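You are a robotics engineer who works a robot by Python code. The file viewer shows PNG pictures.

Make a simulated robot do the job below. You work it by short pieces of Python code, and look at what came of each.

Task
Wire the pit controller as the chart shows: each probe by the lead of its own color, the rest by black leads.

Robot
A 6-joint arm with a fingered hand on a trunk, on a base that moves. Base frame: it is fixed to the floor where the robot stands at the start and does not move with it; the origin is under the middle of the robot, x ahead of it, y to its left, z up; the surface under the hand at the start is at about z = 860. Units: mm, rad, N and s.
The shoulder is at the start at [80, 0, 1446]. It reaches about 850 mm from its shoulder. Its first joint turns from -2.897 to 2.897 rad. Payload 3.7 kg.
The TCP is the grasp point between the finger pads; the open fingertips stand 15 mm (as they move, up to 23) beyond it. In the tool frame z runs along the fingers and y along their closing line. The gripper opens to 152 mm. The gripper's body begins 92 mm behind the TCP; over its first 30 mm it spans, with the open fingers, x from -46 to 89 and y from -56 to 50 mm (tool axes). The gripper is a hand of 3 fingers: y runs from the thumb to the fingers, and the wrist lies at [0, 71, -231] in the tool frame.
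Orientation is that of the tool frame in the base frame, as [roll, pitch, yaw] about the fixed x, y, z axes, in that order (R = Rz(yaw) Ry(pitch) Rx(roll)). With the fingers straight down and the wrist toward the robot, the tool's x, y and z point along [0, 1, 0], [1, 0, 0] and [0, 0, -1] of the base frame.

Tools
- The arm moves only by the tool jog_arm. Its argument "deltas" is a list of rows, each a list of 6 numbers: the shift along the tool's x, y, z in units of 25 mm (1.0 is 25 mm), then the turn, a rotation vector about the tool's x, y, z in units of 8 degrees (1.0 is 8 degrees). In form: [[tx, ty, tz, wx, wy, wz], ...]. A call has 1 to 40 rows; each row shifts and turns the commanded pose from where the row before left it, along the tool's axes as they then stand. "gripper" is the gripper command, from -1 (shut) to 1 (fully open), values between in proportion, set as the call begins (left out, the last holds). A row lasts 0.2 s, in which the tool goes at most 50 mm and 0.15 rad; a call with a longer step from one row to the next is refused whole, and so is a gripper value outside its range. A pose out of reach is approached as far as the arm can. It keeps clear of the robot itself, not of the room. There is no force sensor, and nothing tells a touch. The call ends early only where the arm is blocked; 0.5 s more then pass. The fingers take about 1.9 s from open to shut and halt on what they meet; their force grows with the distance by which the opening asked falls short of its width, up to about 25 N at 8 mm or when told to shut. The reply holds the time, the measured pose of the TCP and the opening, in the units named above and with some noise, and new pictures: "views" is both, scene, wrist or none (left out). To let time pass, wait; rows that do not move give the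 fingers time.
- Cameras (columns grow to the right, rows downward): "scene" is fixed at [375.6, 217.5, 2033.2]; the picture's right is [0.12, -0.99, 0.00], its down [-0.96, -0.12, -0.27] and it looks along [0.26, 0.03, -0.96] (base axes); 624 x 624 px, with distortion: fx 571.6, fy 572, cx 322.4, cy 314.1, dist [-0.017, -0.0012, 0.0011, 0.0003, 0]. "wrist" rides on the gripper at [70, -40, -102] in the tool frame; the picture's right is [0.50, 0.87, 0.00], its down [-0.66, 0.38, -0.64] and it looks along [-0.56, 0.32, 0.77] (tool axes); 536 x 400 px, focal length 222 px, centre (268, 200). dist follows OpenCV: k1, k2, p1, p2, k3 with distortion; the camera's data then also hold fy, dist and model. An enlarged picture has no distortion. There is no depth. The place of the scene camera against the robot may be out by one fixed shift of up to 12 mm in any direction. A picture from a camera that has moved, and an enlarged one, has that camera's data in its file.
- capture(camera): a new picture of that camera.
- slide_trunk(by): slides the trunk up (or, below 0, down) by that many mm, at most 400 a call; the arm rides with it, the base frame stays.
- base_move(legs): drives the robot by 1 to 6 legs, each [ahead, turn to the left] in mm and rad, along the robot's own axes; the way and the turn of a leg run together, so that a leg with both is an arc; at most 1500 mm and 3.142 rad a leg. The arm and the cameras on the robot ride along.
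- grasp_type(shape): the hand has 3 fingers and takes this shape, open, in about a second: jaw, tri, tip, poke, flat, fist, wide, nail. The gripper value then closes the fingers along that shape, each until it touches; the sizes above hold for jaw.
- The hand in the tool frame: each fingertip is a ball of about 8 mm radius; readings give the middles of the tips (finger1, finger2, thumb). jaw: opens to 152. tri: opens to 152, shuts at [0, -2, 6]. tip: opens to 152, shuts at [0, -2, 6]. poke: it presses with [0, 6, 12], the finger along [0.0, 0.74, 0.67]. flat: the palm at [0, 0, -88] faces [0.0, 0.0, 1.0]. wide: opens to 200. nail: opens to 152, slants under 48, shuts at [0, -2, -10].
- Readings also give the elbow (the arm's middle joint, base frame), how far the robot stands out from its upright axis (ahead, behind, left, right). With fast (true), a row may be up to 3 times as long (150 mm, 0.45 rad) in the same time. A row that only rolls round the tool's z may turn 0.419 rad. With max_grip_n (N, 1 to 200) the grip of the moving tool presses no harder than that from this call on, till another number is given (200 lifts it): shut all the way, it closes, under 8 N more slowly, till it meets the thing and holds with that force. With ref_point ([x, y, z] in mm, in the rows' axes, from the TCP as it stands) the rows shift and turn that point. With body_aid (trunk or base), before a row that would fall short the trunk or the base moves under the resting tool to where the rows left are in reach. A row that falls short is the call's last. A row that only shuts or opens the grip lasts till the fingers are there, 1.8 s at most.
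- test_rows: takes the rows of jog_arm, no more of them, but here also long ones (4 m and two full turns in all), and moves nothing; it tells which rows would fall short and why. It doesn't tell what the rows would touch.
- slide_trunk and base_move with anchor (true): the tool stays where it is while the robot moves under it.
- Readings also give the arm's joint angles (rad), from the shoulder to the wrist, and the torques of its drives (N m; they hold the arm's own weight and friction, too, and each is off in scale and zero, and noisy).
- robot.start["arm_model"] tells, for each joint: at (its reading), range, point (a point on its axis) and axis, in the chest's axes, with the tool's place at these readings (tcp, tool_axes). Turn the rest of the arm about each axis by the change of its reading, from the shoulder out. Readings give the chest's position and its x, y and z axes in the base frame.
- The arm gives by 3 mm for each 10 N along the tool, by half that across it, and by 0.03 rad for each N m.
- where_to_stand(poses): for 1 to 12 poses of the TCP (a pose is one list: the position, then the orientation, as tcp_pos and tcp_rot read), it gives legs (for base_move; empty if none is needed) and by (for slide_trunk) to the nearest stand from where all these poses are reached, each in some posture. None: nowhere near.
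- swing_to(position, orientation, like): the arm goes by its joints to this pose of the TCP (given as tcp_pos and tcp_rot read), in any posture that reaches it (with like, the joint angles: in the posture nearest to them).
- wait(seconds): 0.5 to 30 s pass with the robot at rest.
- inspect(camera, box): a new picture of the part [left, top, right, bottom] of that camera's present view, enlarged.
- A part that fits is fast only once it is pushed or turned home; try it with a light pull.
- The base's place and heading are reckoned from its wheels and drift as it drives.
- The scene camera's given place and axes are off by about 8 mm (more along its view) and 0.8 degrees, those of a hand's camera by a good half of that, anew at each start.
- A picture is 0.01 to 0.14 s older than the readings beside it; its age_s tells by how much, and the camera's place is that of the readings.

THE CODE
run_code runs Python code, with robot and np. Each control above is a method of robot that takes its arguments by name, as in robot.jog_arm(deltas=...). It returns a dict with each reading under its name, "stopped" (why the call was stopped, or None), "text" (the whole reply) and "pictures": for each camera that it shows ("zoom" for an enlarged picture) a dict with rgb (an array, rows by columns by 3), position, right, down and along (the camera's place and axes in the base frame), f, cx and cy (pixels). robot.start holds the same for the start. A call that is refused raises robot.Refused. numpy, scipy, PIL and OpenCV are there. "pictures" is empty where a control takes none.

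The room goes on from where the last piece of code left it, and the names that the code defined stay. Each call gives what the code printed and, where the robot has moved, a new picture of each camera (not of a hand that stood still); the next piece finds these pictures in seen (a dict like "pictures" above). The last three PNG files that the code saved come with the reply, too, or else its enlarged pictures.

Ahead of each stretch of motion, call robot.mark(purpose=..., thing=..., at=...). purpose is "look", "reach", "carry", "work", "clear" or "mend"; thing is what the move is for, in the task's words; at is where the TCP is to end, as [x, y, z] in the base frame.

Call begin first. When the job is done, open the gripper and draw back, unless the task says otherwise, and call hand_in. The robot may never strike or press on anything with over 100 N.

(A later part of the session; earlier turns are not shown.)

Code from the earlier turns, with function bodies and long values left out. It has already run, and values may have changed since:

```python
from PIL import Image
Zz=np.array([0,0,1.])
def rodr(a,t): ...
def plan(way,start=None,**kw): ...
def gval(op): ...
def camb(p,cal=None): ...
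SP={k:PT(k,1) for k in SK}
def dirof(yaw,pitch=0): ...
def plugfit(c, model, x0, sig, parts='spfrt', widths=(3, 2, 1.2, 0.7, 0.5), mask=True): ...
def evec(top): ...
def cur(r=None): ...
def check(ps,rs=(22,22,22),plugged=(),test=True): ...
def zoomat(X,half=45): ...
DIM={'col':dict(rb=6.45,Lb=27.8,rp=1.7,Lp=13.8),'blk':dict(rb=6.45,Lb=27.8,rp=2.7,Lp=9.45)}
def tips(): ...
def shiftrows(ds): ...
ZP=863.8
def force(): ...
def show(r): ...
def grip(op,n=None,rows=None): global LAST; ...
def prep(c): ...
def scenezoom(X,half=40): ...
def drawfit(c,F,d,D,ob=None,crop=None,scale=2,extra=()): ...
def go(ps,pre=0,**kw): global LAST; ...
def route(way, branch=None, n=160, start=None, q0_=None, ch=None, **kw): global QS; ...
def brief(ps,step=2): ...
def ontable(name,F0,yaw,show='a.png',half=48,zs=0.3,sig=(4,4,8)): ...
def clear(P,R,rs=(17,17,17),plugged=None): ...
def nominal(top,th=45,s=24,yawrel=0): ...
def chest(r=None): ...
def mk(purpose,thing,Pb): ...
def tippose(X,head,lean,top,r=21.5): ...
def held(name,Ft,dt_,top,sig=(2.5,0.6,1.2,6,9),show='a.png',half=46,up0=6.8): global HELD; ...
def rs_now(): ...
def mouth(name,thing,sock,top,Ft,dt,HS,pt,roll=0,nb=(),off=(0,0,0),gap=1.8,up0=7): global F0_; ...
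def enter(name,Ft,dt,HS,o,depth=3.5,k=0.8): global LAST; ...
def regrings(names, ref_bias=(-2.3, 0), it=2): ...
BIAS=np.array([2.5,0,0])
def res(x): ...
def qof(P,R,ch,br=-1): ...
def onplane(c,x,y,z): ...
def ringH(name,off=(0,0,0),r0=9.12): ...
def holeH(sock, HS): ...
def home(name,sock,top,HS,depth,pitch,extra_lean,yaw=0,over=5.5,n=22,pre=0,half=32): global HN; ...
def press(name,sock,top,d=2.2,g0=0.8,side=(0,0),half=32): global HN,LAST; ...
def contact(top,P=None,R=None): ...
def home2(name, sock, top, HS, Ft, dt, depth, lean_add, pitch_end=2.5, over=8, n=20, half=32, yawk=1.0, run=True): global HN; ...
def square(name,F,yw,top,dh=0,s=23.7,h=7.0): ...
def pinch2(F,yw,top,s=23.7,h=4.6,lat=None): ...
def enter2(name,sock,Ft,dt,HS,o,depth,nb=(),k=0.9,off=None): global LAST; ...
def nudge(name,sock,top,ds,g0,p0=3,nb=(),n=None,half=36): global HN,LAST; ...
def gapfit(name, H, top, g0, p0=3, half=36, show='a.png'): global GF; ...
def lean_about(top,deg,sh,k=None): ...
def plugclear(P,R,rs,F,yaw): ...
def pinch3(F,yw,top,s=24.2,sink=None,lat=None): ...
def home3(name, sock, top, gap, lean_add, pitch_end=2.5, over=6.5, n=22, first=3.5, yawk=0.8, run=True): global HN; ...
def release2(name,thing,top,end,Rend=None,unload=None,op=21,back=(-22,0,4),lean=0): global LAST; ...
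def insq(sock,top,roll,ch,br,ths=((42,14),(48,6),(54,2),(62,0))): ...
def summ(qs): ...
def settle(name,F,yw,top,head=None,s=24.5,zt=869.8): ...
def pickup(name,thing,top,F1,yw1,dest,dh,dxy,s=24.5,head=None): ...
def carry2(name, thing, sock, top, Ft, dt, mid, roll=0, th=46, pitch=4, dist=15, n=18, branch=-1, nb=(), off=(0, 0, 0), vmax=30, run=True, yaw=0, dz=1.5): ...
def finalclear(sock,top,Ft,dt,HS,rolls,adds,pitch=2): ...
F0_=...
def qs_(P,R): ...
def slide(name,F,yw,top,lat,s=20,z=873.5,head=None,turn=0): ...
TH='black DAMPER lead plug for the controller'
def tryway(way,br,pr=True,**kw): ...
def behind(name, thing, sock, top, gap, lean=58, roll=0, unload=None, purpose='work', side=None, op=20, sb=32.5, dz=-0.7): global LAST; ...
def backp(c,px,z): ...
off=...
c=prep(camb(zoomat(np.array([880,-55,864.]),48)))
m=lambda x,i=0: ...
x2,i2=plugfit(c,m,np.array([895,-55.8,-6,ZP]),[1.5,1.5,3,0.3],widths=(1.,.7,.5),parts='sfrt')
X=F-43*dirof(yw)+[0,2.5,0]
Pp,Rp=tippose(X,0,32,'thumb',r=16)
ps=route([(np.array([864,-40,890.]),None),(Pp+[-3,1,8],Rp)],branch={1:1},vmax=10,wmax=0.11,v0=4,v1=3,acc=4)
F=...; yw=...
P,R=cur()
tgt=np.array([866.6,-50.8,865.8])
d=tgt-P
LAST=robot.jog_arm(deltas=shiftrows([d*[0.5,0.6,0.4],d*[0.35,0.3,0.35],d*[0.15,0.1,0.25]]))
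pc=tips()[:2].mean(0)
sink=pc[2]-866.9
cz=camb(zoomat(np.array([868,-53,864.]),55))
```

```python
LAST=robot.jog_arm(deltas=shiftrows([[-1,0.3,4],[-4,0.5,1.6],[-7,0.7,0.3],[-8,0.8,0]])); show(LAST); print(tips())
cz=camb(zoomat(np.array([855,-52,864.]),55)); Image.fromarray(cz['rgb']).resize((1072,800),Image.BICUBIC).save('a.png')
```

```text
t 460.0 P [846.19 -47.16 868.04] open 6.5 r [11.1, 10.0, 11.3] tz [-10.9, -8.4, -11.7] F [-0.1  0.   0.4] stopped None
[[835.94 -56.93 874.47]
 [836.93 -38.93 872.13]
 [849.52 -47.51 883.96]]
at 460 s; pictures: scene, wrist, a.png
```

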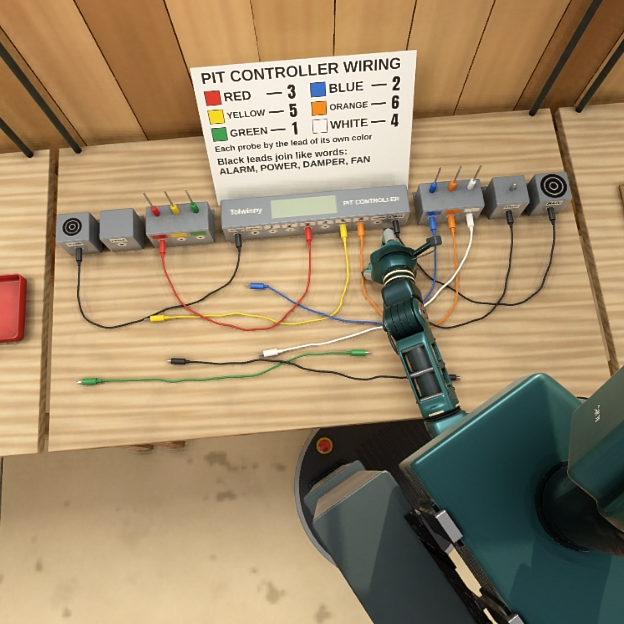

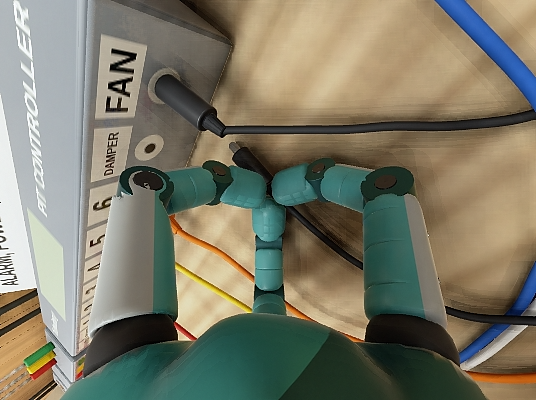

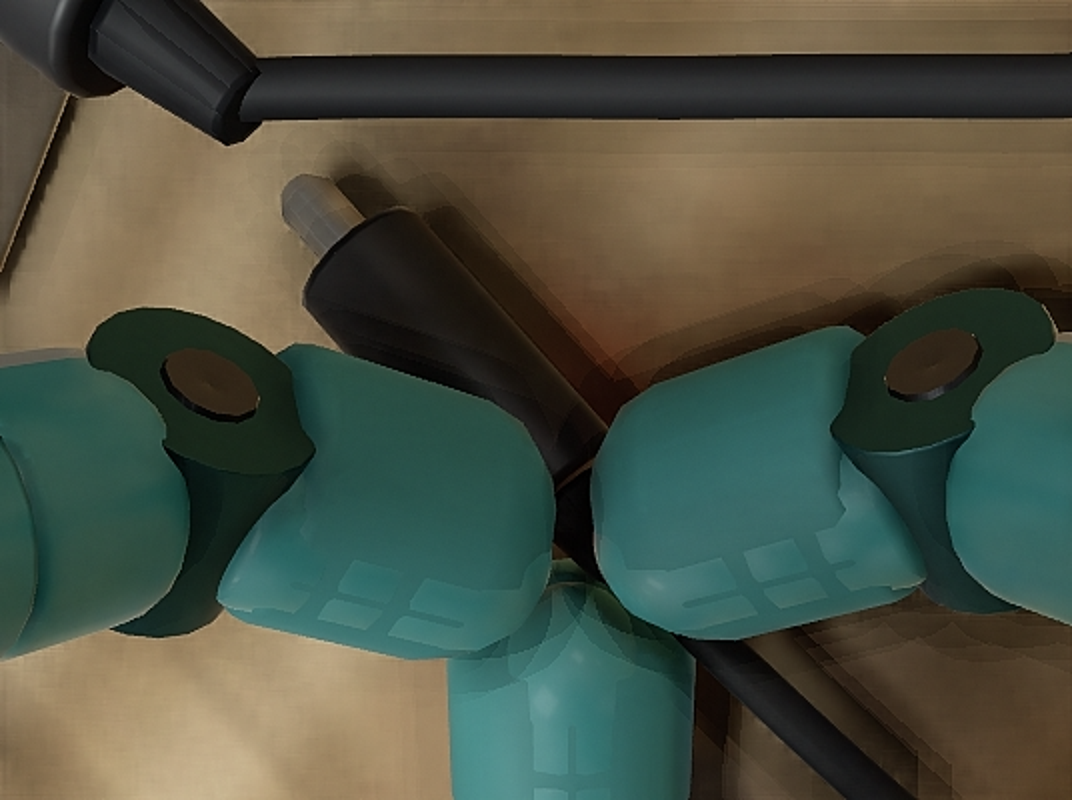

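```python
LAST=robot.jog_arm(deltas=shiftrows([[-6,0.2,0],[-11,0.3,0],[-12,0,0],[-9,0,-0.4],[-4,0,-0.6]])); show(LAST)
grip(26,200,shiftrows([[0,0,0],[0,0,0.5],[5,0,2.5],[6,0,1]])); 
F,yw=ontable('k4L',np.array([835,-50,ZP]),-5,sig=(4,4,6),show='a.png'); print(F,yw)
T=tips(); d=dirof(yw); print('tips',[np.round([(t-F)@d,(t-F)@np.cross(Zz,d),t[2]],1).tolist() for t in T])
```

```text
t 461.4 P [804.1  -47.51 866.46] open 6.5 r [11.9, 10.0, 11.3] tz [-9.0, -8.4, -11.7] F [ 3.9 -0.6 -1.2] stopped None
t 463.2 P [816.65 -47.1  869.2 ] open 26.8 r [22.4, 22.1, 21.1] tz [-9.8, -10.5, -10.5] F [ 0.7 -0.8 -0.5] stopped None
k4L sil [836.11 -49.01  -2.07 863.44] [224] [129] edge [836.01 -49.51  -3.32 863.35] 53 53
[836.01 -49.51 863.35] -3.3212028316938866
tips [[-33.3, -18.8, 871.5], [-35.2, 19.8, 872.4], [-7.1, 1.7, 889.3]]
at 463 s; pictures: scene, wrist, a.png
```

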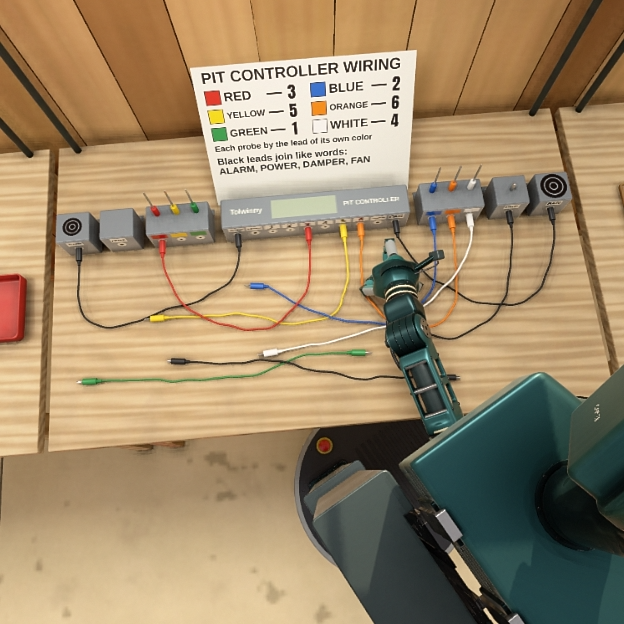

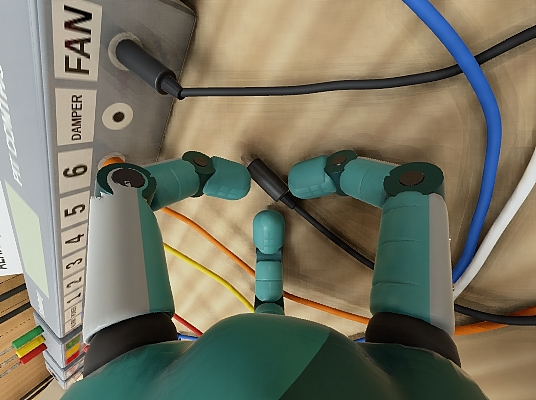

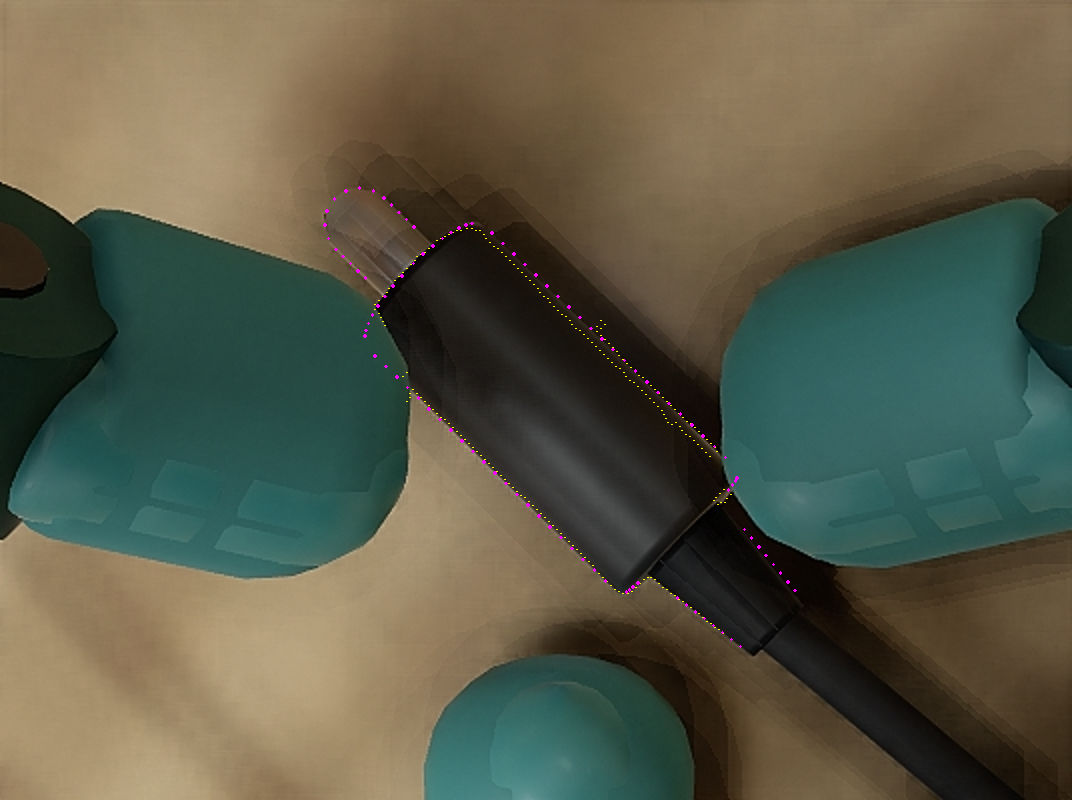

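```python
F1,yw1=settle('k4L',F,yw,'thumb',s=28,zt=869.5)
rt=pinch3(F1,yw1,'thumb',s=28)
cz=camb(zoomat(F1-14*dirof(yw1),46)); Image.fromarray(cz['rgb']).save('a.png')
```

```text
rows 2 clear {'table': (1.1, 'f13'), 'box': (46.9, 'thumb7'), 'probe': (128.2, 'thumb7'), 'chart': (137.0, 'thumb7'), 'plugs': (21.2, 'thumb3')} margin [1.48 1.   0.7  0.3  0.34 2.34] max dq 0.07 nan 0 elbow min z 1025 qend [-1.38 -0.12  1.84  2.51  0.62  0.66]
every row is in reach
t 464.1 P [818.22 -48.53 867.21] open 26.8 r [22.4, 22.1, 21.1] tz [-9.8, -10.5, -10.5] F [ 0.  -0.3 -0.1] stopped None
  err [-1.86  0.05  0.7 ] mrad [ 3.49 -3.32 -1.03] q [-1.38 -0.12  1.85  2.51  0.62  0.67]
k4L sil [834.73 -48.68  -2.36 863.64] [231] [114] edge [834.5  -49.31  -3.58 863.57] 54 54
tips [[-31.0, -19.6, 869.9], [-31.0, 19.0, 870.9], [-3.3, -0.5, 886.9]]
shift [0.41 0.28 0.  ] sink 3.5
t 465.3 P [817.78 -48.56 866.59] open 13.4 r [13.3, 15.3, 13.2] tz [-10.6, -10.3, -11.6] F [-0.6 -0.7  3.7] stopped None
tip z [872.34 871.2  883.27] top r 13.2
at 465 s; pictures: scene, wrist, b.png, a.png
```

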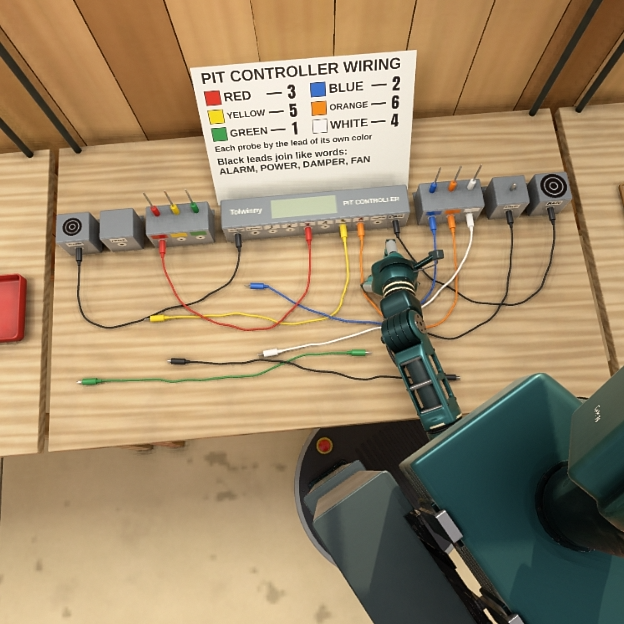

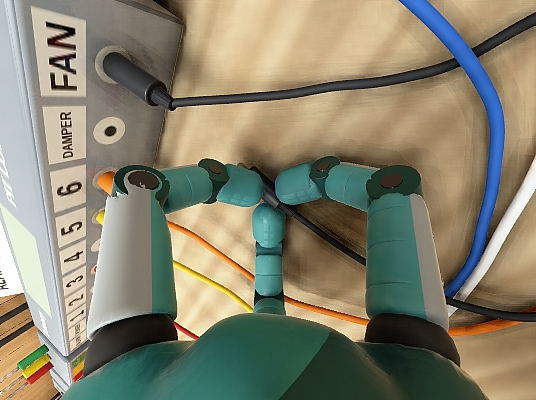

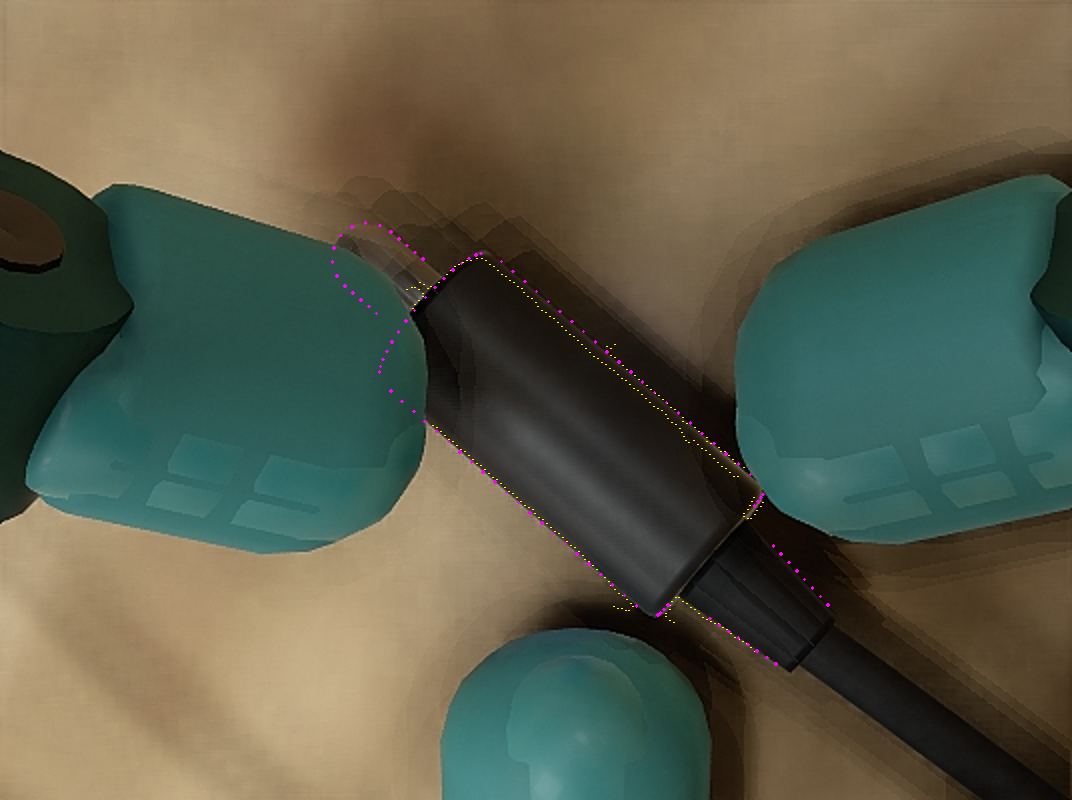

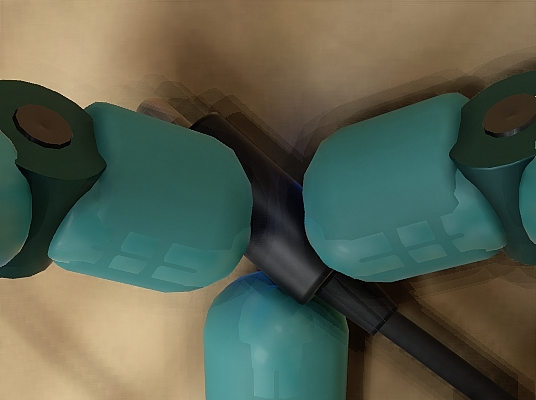

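```python
P,R=cur(); mk('mend',TH,SP['cDAMPER']-[40,0,0]); ax=R@np.cross([0,0,1.],evec('thumb'))
ps=plan([(P+[0,0,13],R)],vmax=6,v0=5,v1=3,acc=4); go(ps)
Ft,dt=held('k4L',*nominal('thumb',36,27,0),'thumb',up0=8,show='b.png')
P,R=cur(); ps=plan([(P+[5,1,6],rodr(ax,0.10)@R)],vmax=1.6,wmax=0.03,v0=1.6,v1=1.6,acc=1); print(len(ps)); go(ps,max_grip_n=18)
Ft,dt=held('k4L',Ft,dt,'thumb',up0=5.6,sig=(2.5,0.6,1.3,6,10))
```

```text
t 466.4 P [818.11 -48.53 877.33] open 13.3 r [13.3, 15.3, 13.2] tz [-10.6, -10.3, -11.6] F [-1.  -0.1  0.4] stopped None
  err [ 0.33  0.03 -2.26] mrad [-0.56  1.17  1.09] q [-1.38 -0.12  1.89  2.54  0.65  0.64]
k4L coarse [3.23 0.57 0.32 3.15 2.53] 58 edge [3.24 1.22 0.16 1.46 2.57] inl 44 [49] | s 30.3 yaw -1.9 pitch -3.2 th_rel 33.4 yaw_rel 1.5
6
t 467.9 P [823.27 -48.01 883.25] open 9.2 r [12.8, 14.0, 8.1] tz [-10.1, -9.8, -14.7] F [ 0.6 -0.1 -1. ] stopped None
  err [ 0.16 -0.48 -0.08] mrad [-4.18  2.6   0.74] q [-1.4  -0.15  1.87  2.35  0.56  0.81]
k4L coarse [-0.16  0.53  0.04 -0.75 -4.58] 61 edge [-0.09  0.83 -0.07 -0.35 -5.17] inl 50 [52] | s 29.4 yaw -2.2 pitch -2.8 th_rel 38.6 yaw_rel 1.1
at 468 s; pictures: scene, wrist, b.png, a.png
```

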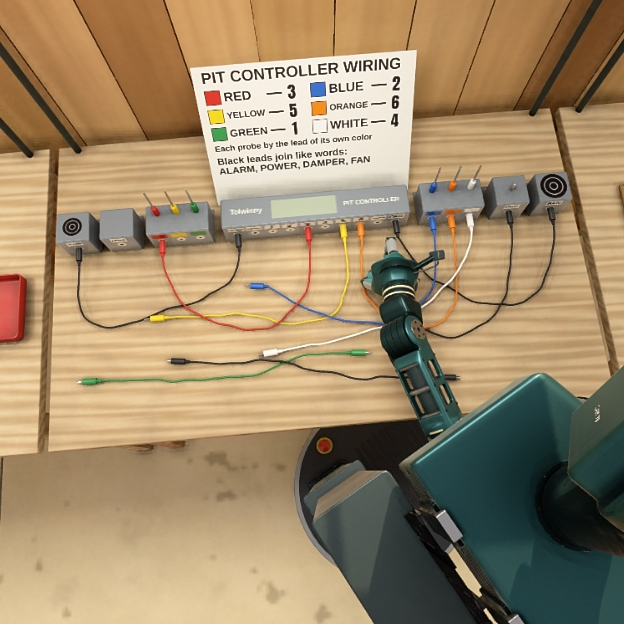

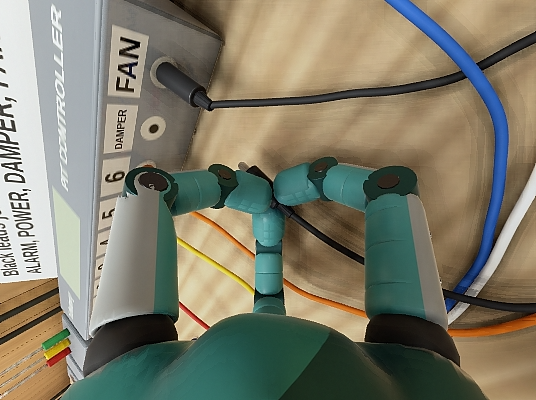

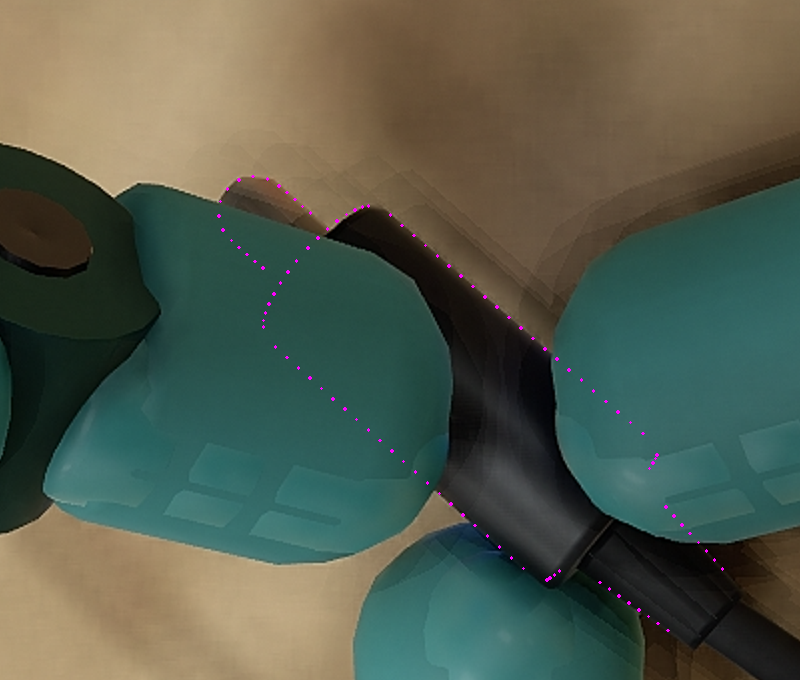

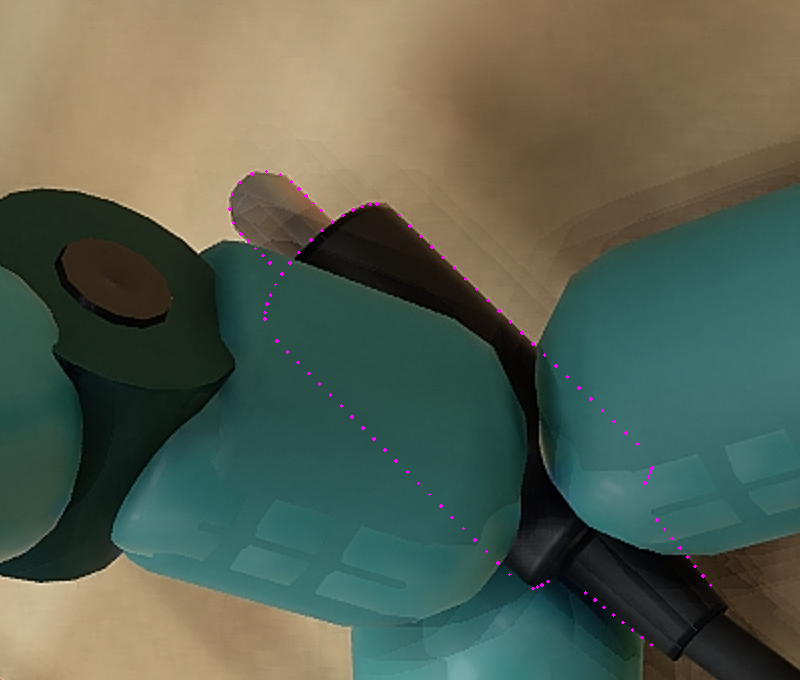

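```python
r=carry2('k4L',TH,'cDAMPER','thumb',Ft,dt,[],roll=-24,th=42,pitch=2,dist=16,branch=1,nb=(),off=(0,2.5,0.5),dz=0.5)
if r is not None:
    Ft,dt,HS=r; C0,Rc=chest(); finalclear('cDAMPER','thumb',Ft,dt,HS,(-20,-24,-28),(0,4),pitch=1.5)
```

```text
pre [870.41 -35.34 898.48] 49.1
[(823, -48, 883, 36), (825, -46, 893, 40), (851, -38, 902, 49)]
rows 8 clear {'table': (16.9, 'f23'), 'box': (18.1, 'thumb5'), 'probe': (124.9, 'f13'), 'chart': (106.1, 'thumb7'), 'plugs': (14.2, 'f21')} margin [1.3  1.   0.7  0.51 0.39 2.1 ] max dq 0.12 nan 0 elbow min z 1025 qend [-1.53 -0.01  1.63  1.83  0.55  0.9 ]
every row is in reach
t 470.0 P [870.95 -34.37 897.93] open 6.5 r [12.5, 14.3, 4.7] tz [-8.9, -8.4, -16.7] F [ 1.9  0.2 -1.1] stopped None
  err [ 0.54  0.97 -0.55] mrad [-0.83  1.17  3.48] q [-1.53 -0.01  1.63  1.83  0.54  0.9 ]
k4L coarse [ 0.32  0.65  0.13 -0.28  1.97] 57 edge [0.45 0.55 0.49 0.33 0.74] inl 49 [49] | s 29.0 yaw 3.2 pitch 5.1 th_rel 37.9 yaw_rel 1.4
r [12.5 14.3  4.7]
rings [('cDAMPER', 120)] off [-1.09  2.56 -0.08  0.  ] sd [0.41 0.22 0.57 8.  ] radii [9.12]
tip-hole [-12.91   1.99   0.51]
top gap at flush by pitch [(0, 44.4, -3.7), (6, 49.7, 0.4), (12, 55.1, 4.4), (18, 60.6, 7.6)]
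-20 0 lean 43.9 top -2.4 table (21.3, 'f23') plugs (-1.0, 'f23') q [2.04 0.59 0.77]
-20 4 lean 47.4 top 0.8 table (19.8, 'f23') plugs (0.4, 'f23') q [1.87 0.53 0.93]
-24 0 lean 45.7 top -2.7 table (19.3, 'f23') plugs (0.6, 'f24') q [1.98 0.61 0.76]
-24 4 lean 49.0 top 0.6 table (17.9, 'f23') plugs (2.2, 'f23') q [1.82 0.55 0.91]
-28 0 lean 47.7 top -2.8 table (17.4, 'f23') plugs (2.1, 'f24') q [1.92 0.64 0.76]
-28 4 lean 50.8 top 0.4 table (15.2, 'f27') plugs (3.9, 'f24') q [1.77 0.57 0.9 ]
at 470 s; pictures: scene, wrist, a.png
```

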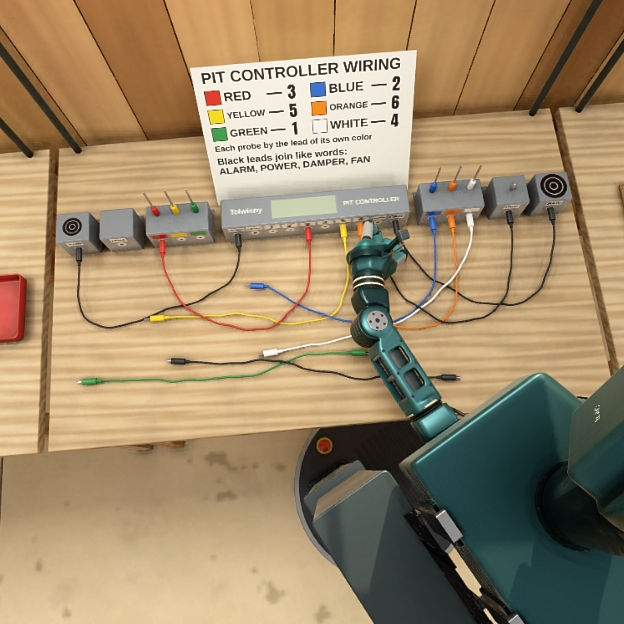

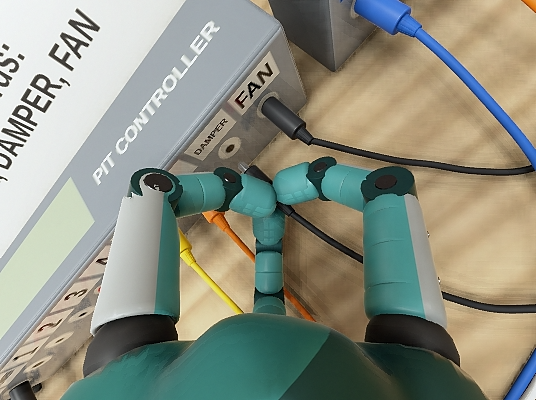

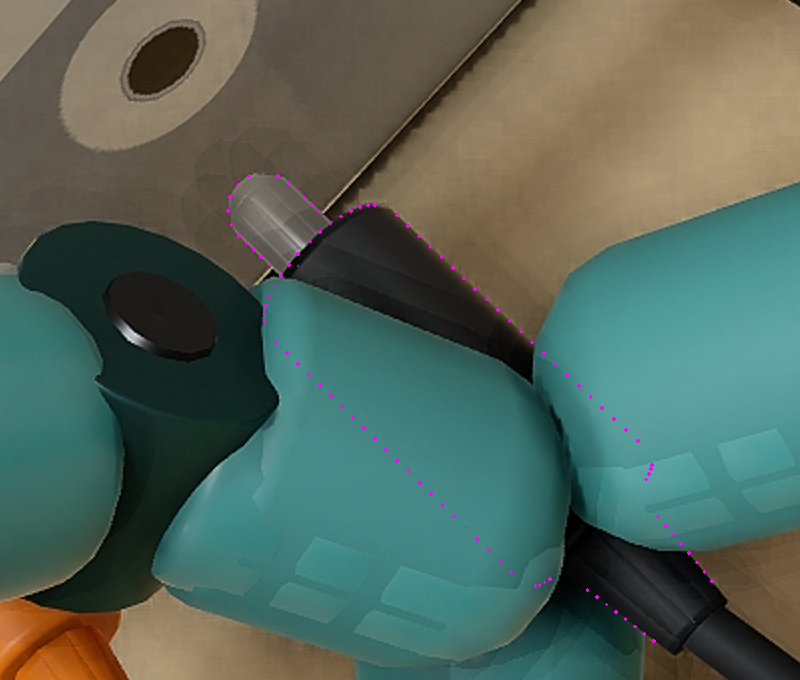

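```python
r=mouth('k4L',TH,'cDAMPER','thumb',Ft,dt,HS,2.5,roll=-27,nb=(),off=HS-SP['cDAMPER'],up0=5.6,gap=2.6)
if r is not None: Ft,dt,HS,o=r; print(rs_now())
```

```text
rows 4 clear {'table': (16.0, 'f23'), 'box': (5.3, 'thumb5'), 'probe': (119.2, 'f13'), 'chart': (91.6, 'thumb7'), 'plugs': (5.6, 'f22')} margin [1.3  1.14 0.94 0.98 0.31 2.1 ] max dq 0.05 nan 0 elbow min z 1027 qend [-1.56  0.06  1.57  1.88  0.64  0.81]
every row is in reach
t 471.2 P [879.68 -34.9  899.17] open 4.7 r [12.5, 14.3, 4.3] tz [-8.9, -8.4, -15.5] F [ 0.7 -0.2 -1.7] stopped None
  err [-1.54 -0.25  0.53] mrad [4.95 1.74 0.73] q [-1.55  0.06  1.58  1.89  0.64  0.8 ]
k4L coarse [ 0.03  0.03  0.29 -0.07  2.07] 62 edge [ 0.4   0.54 -0.43 -0.06  1.99] inl 49 [50] | s 29.2 yaw 0.9 pitch 4.2 th_rel 35.9 yaw_rel 1.4
rings [('cDAMPER', 87)] off [-2.5   1.82  0.3   0.  ] sd [0.46 0.22 0.79 8.  ] radii [9.12]
tip-hole [-2.36  0.67  0.41] across the view 0.76 top gap now 9.5
(12.476279441628826, 14.288715006927038, 4.2)
at 471 s; pictures: scene, wrist, a.png
```

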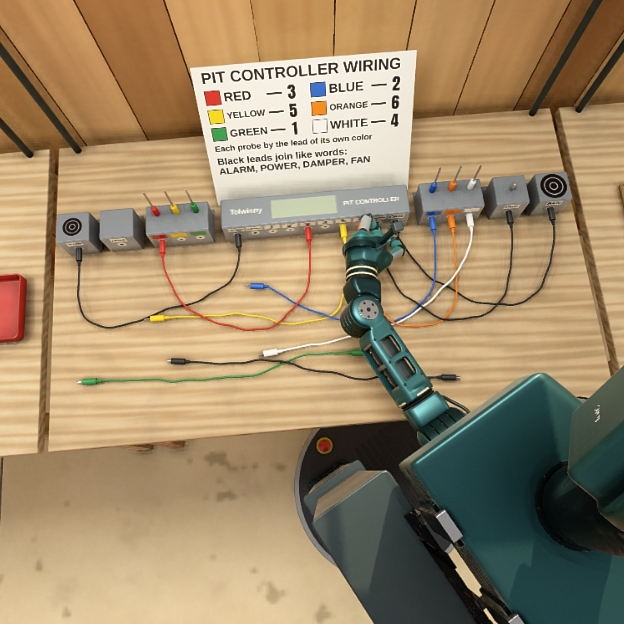

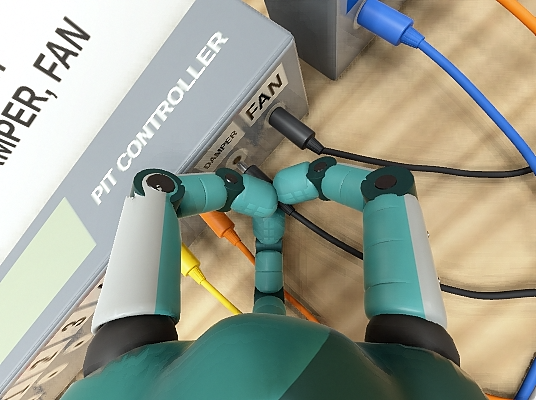

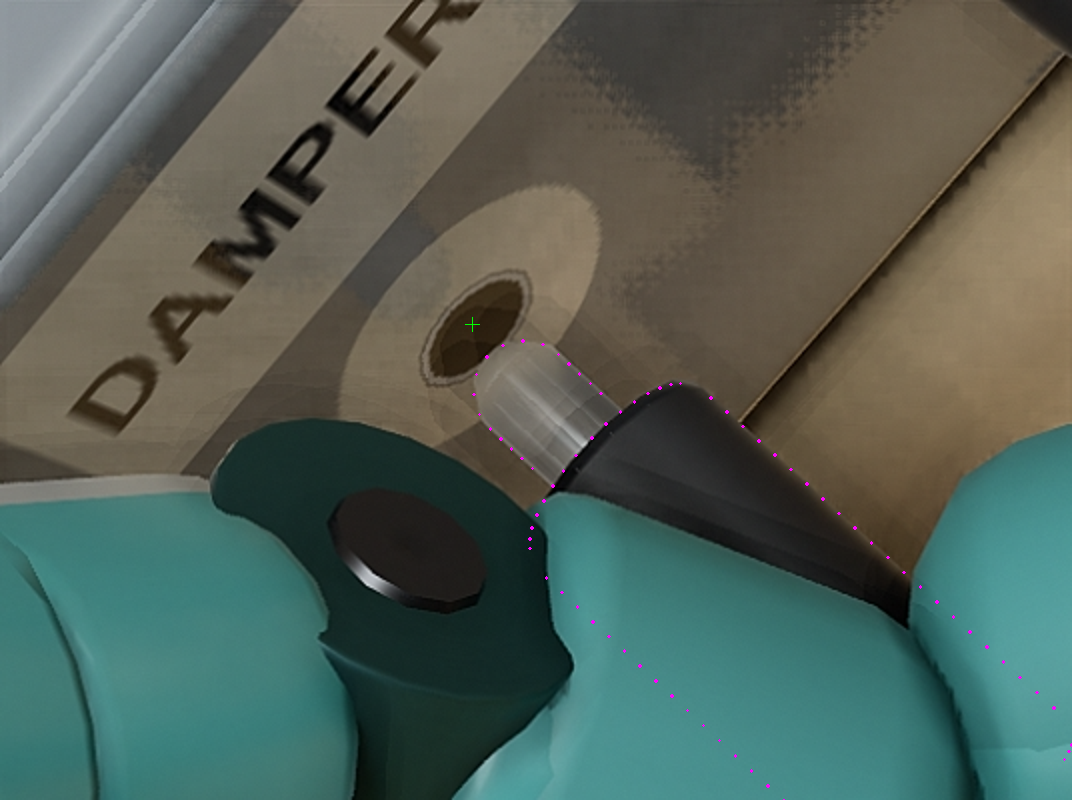

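```python
HS,o=enter2('k4L','cDAMPER',Ft,dt,HS,o,6.5,nb=(),k=0.6); HN=HS
x=gapfit('k4L',HN,'thumb',9.45-o[0],4,show='b.png')
```

```text
rings [('cDAMPER', 71)] off [-1.04  1.99  0.45  0.  ] sd [0.51 0.22 0.96 8.  ] radii [9.12]
dF [-8.98  0.98  0.46] tip-hole [ 3.07 -0.17  0.21] r [12.5 14.3  4.2]
k4L gap 6.6 yaw 1.2 pitch 4.8 41 [42] tips [[-28.9, -8.5, 12.1], [-29.0, 11.8, 0.6], [-24.2, 5.6, 17.5]] top gap 4.1 lean 47.8
at 472 s; pictures: scene, wrist, a.png, b.png
```

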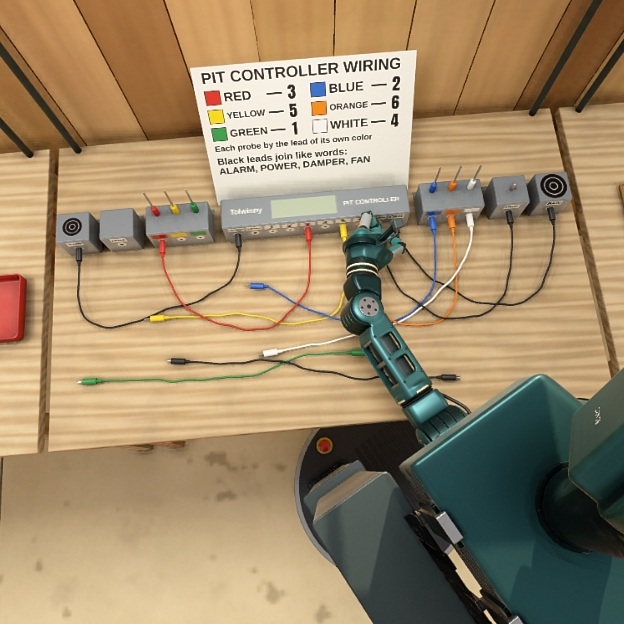

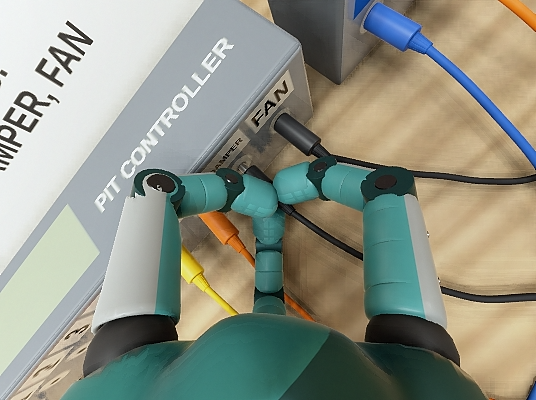

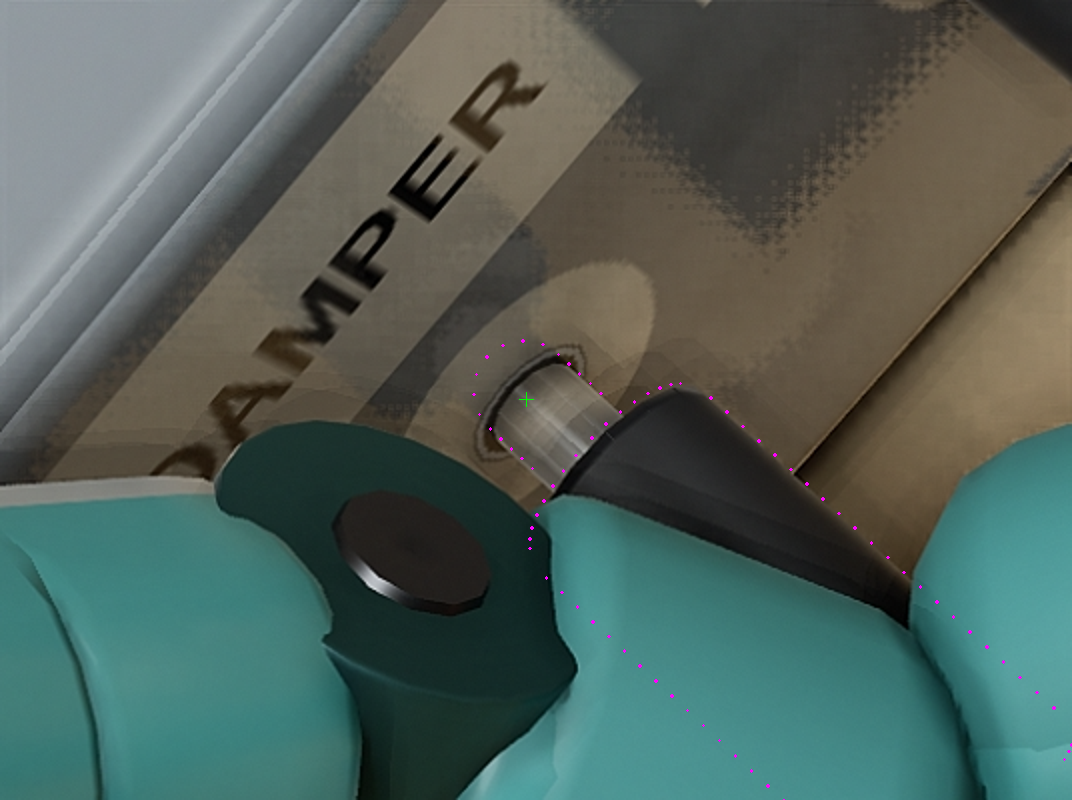

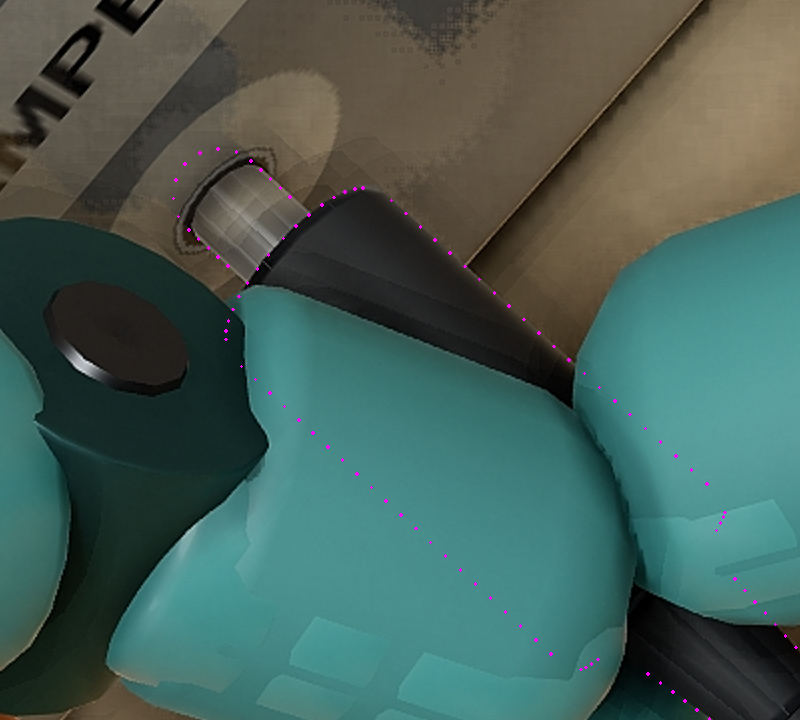

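```python
ps=lean_about('thumb',5,[3.2,0.2,2.2],3)
if check(ps,rs_now()):
    go(ps); print('dF',force()-F0_); HN=holeH('cDAMPER',HN-[1.5,0,0]); x=gapfit('k4L',HN,'thumb',4,3); P,R=cur(); print(P-HN)
    off=HN-SP['cDAMPER']+BIAS; print([plugclear(P-off+[x[0],0,0],R,rs_now(),SP[s],0) for s in ('c6','cFAN')])
```

```text
rows 3 clear {'table': (16.6, 'f27'), 'box': (0.3, 'thumb5'), 'probe': (112.1, 'f13'), 'chart': (86.3, 'thumb7'), 'plugs': (2.3, 'f23')} margin [1.32 1.2  1.   0.96 0.33 2.02] max dq 0.07 nan 0 elbow min z 1029 qend [-1.53  0.05  1.54  1.71  0.55  0.98]
every row is in reach
t 473.2 P [887.91 -35.39 898.33] open 4.2 r [12.5, 13.6, 4.3] tz [-8.9, -7.7, -15.5] F [-7.2 -0.2 -3.8] stopped None
  err [-1.54 -0.04 -3.06] mrad [-0.5   5.02 -2.09] q [-1.53  0.05  1.53  1.7   0.55  0.99]
dF [-7.89 -0.03 -2.15]
ring inl 64 r 9.26 moved [ 0.69 -0.28 -0.49]
k4L gap 4.9 yaw 1.1 pitch 5.2 40 [43] tips [[-28.6, -8.6, 11.2], [-28.2, 10.9, -0.5], [-24.8, 5.7, 16.8]] top gap 5.6 lean 51.6
[-23.28  -0.74   1.29]
[(4.1, 'f24'), (4.2, 'f13')]
at 473 s; pictures: scene, wrist, a.png
```

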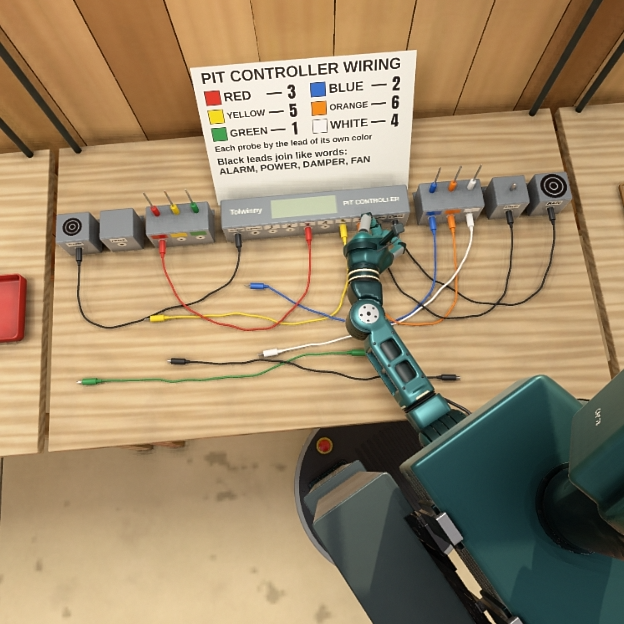

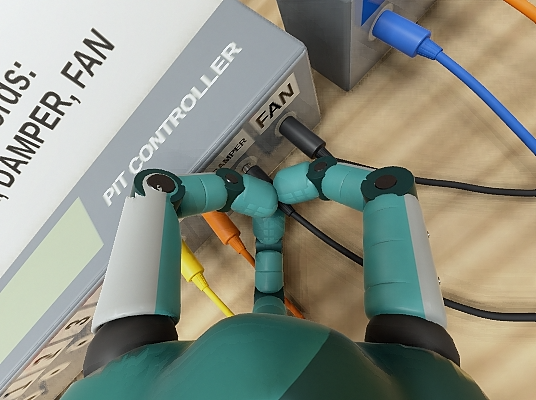

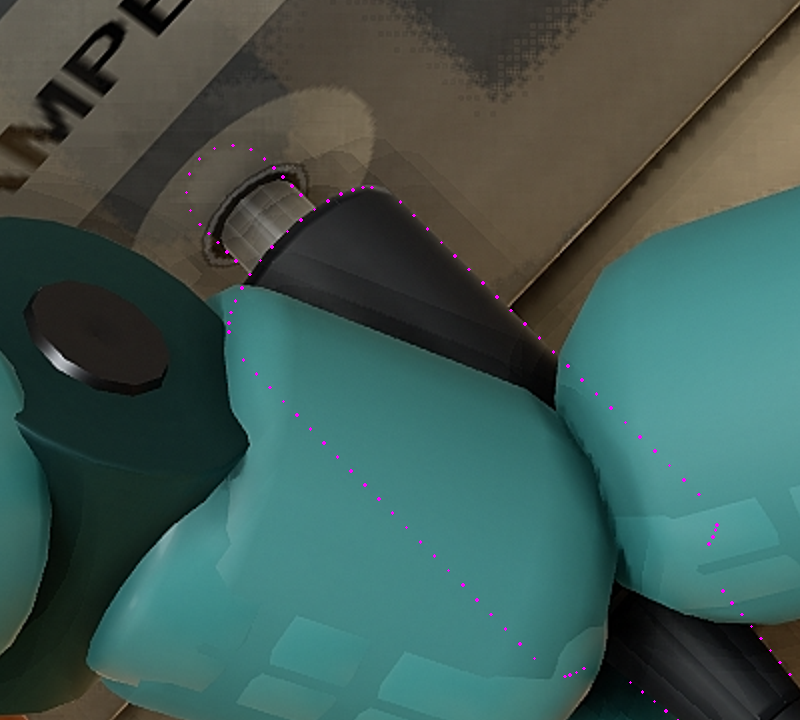

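```python
ps=lean_about('thumb',1.5,[1.5,0.4,2.6],2); Pe,Re=ps[-1]; ps+=[(Pe+[2.6,0,0.2],Re)]
if check(ps,rs_now()):
    go(ps); print('dF',force()-F0_); HN=holeH('cDAMPER',HN-[1.5,0,0]); x=gapfit('k4L',HN,'thumb',2,3); P,R=cur(); print(P-HN)
    off=HN-SP['cDAMPER']+BIAS; print([plugclear(P-off+[x[0],0,0],R,rs_now(),SP[s],0) for s in ('c6','cFAN')])
```

```text
rows 3 clear {'table': (13.8, 'f27'), 'box': (0.4, 'thumb4'), 'probe': (110.4, 'f13'), 'chart': (88.0, 'thumb7'), 'plugs': (1.8, 'f23')} margin [1.33 1.19 1.03 1.16 0.4  1.97] max dq 0.03 nan 0 elbow min z 1029 qend [-1.53  0.05  1.52  1.65  0.53  1.04]
every row is in reach
t 474.2 P [891.7  -34.91 901.77] open 4.2 r [12.5, 13.6, 4.3] tz [-8.9, -7.7, -15.5] F [-9.8  0.3 -4.8] stopped None
  err [-0.21  0.08  0.63] mrad [-2.41  0.36  0.85] q [-1.53  0.05  1.52  1.65  0.53  1.03]
dF [-10.43   0.51  -3.09]
ring inl 62 r 9.21 moved [ 2.37 -0.11  0.47]
k4L gap 2.2 yaw 0.4 pitch 0.6 39 [43] tips [[-29.0, -8.7, 11.0], [-28.0, 10.8, -0.7], [-26.2, 5.8, 16.9]] top gap 3.8 lean 52.9
[-20.36  -0.15   4.26]
[(2.3, 'f24'), (6.2, 'f13')]
at 474 s; pictures: scene, wrist, a.png
```

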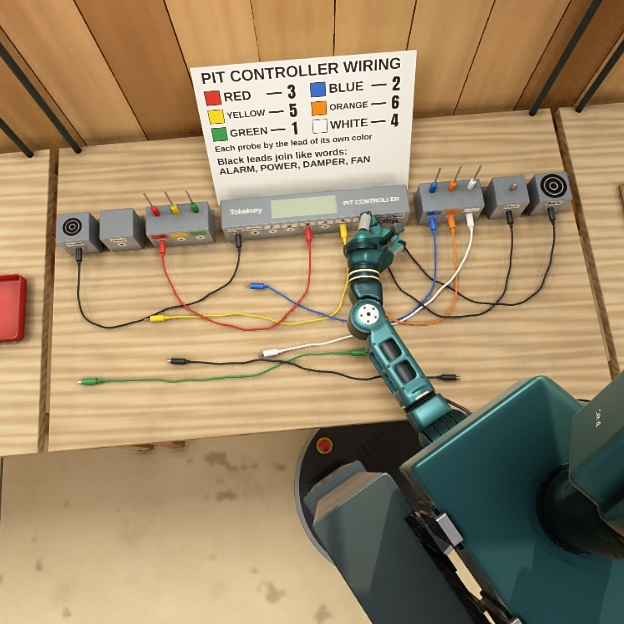

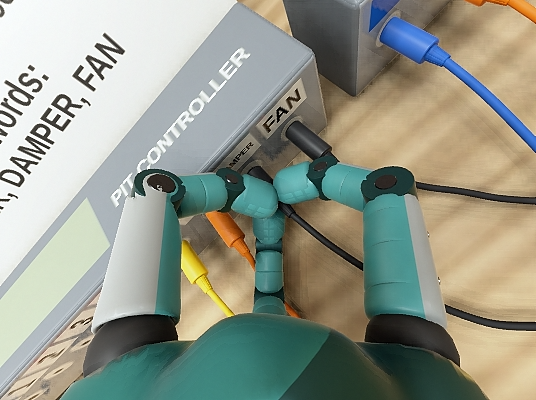

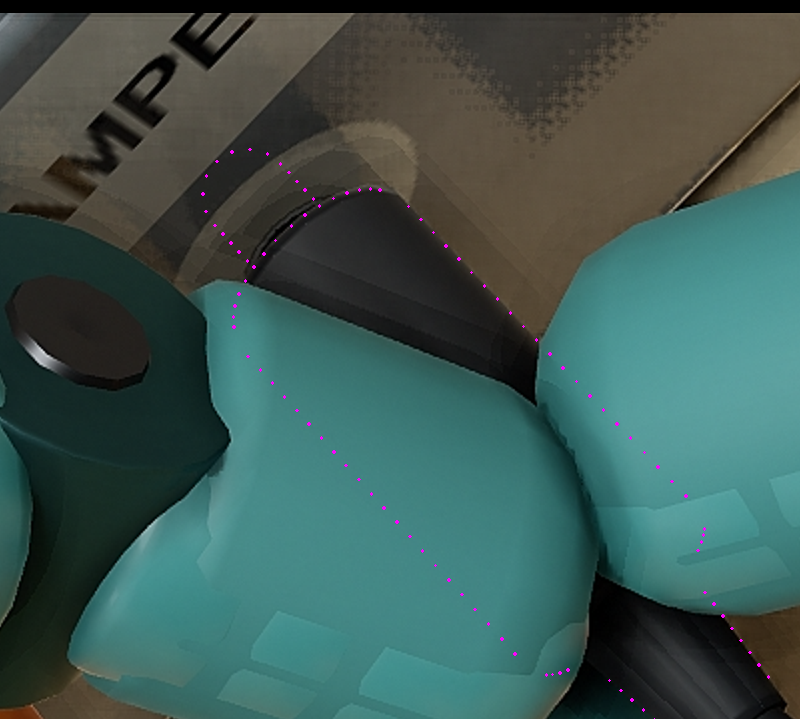

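```python
x=nudge('k4L','cDAMPER','thumb',[[2.2,0,-0.4],[2.0,0,-0.2]],0.5,1)
P,R=cur(); print(P-HN)
```

```text
t 474.7 P [894.37 -35.08 900.7 ] open 4.2 r [12.5, 13.6, 4.3] tz [-8.9, -7.7, -15.5] F [-17.2  -0.   -2.1] stopped None
dF [-17.89   0.18  -0.38]
ring inl 61 r 9.2 moved [ 1.33 -0.26 -0.12]
k4L gap -0.2 yaw 0.2 pitch 2.4 39 [41] tips [[-28.3, -8.7, 11.0], [-27.7, 10.8, -0.8], [-25.3, 5.8, 16.8]] top gap 0.9 lean 52.8
[-17.52  -0.06   3.31]
at 475 s; pictures: scene, wrist, a.png
```

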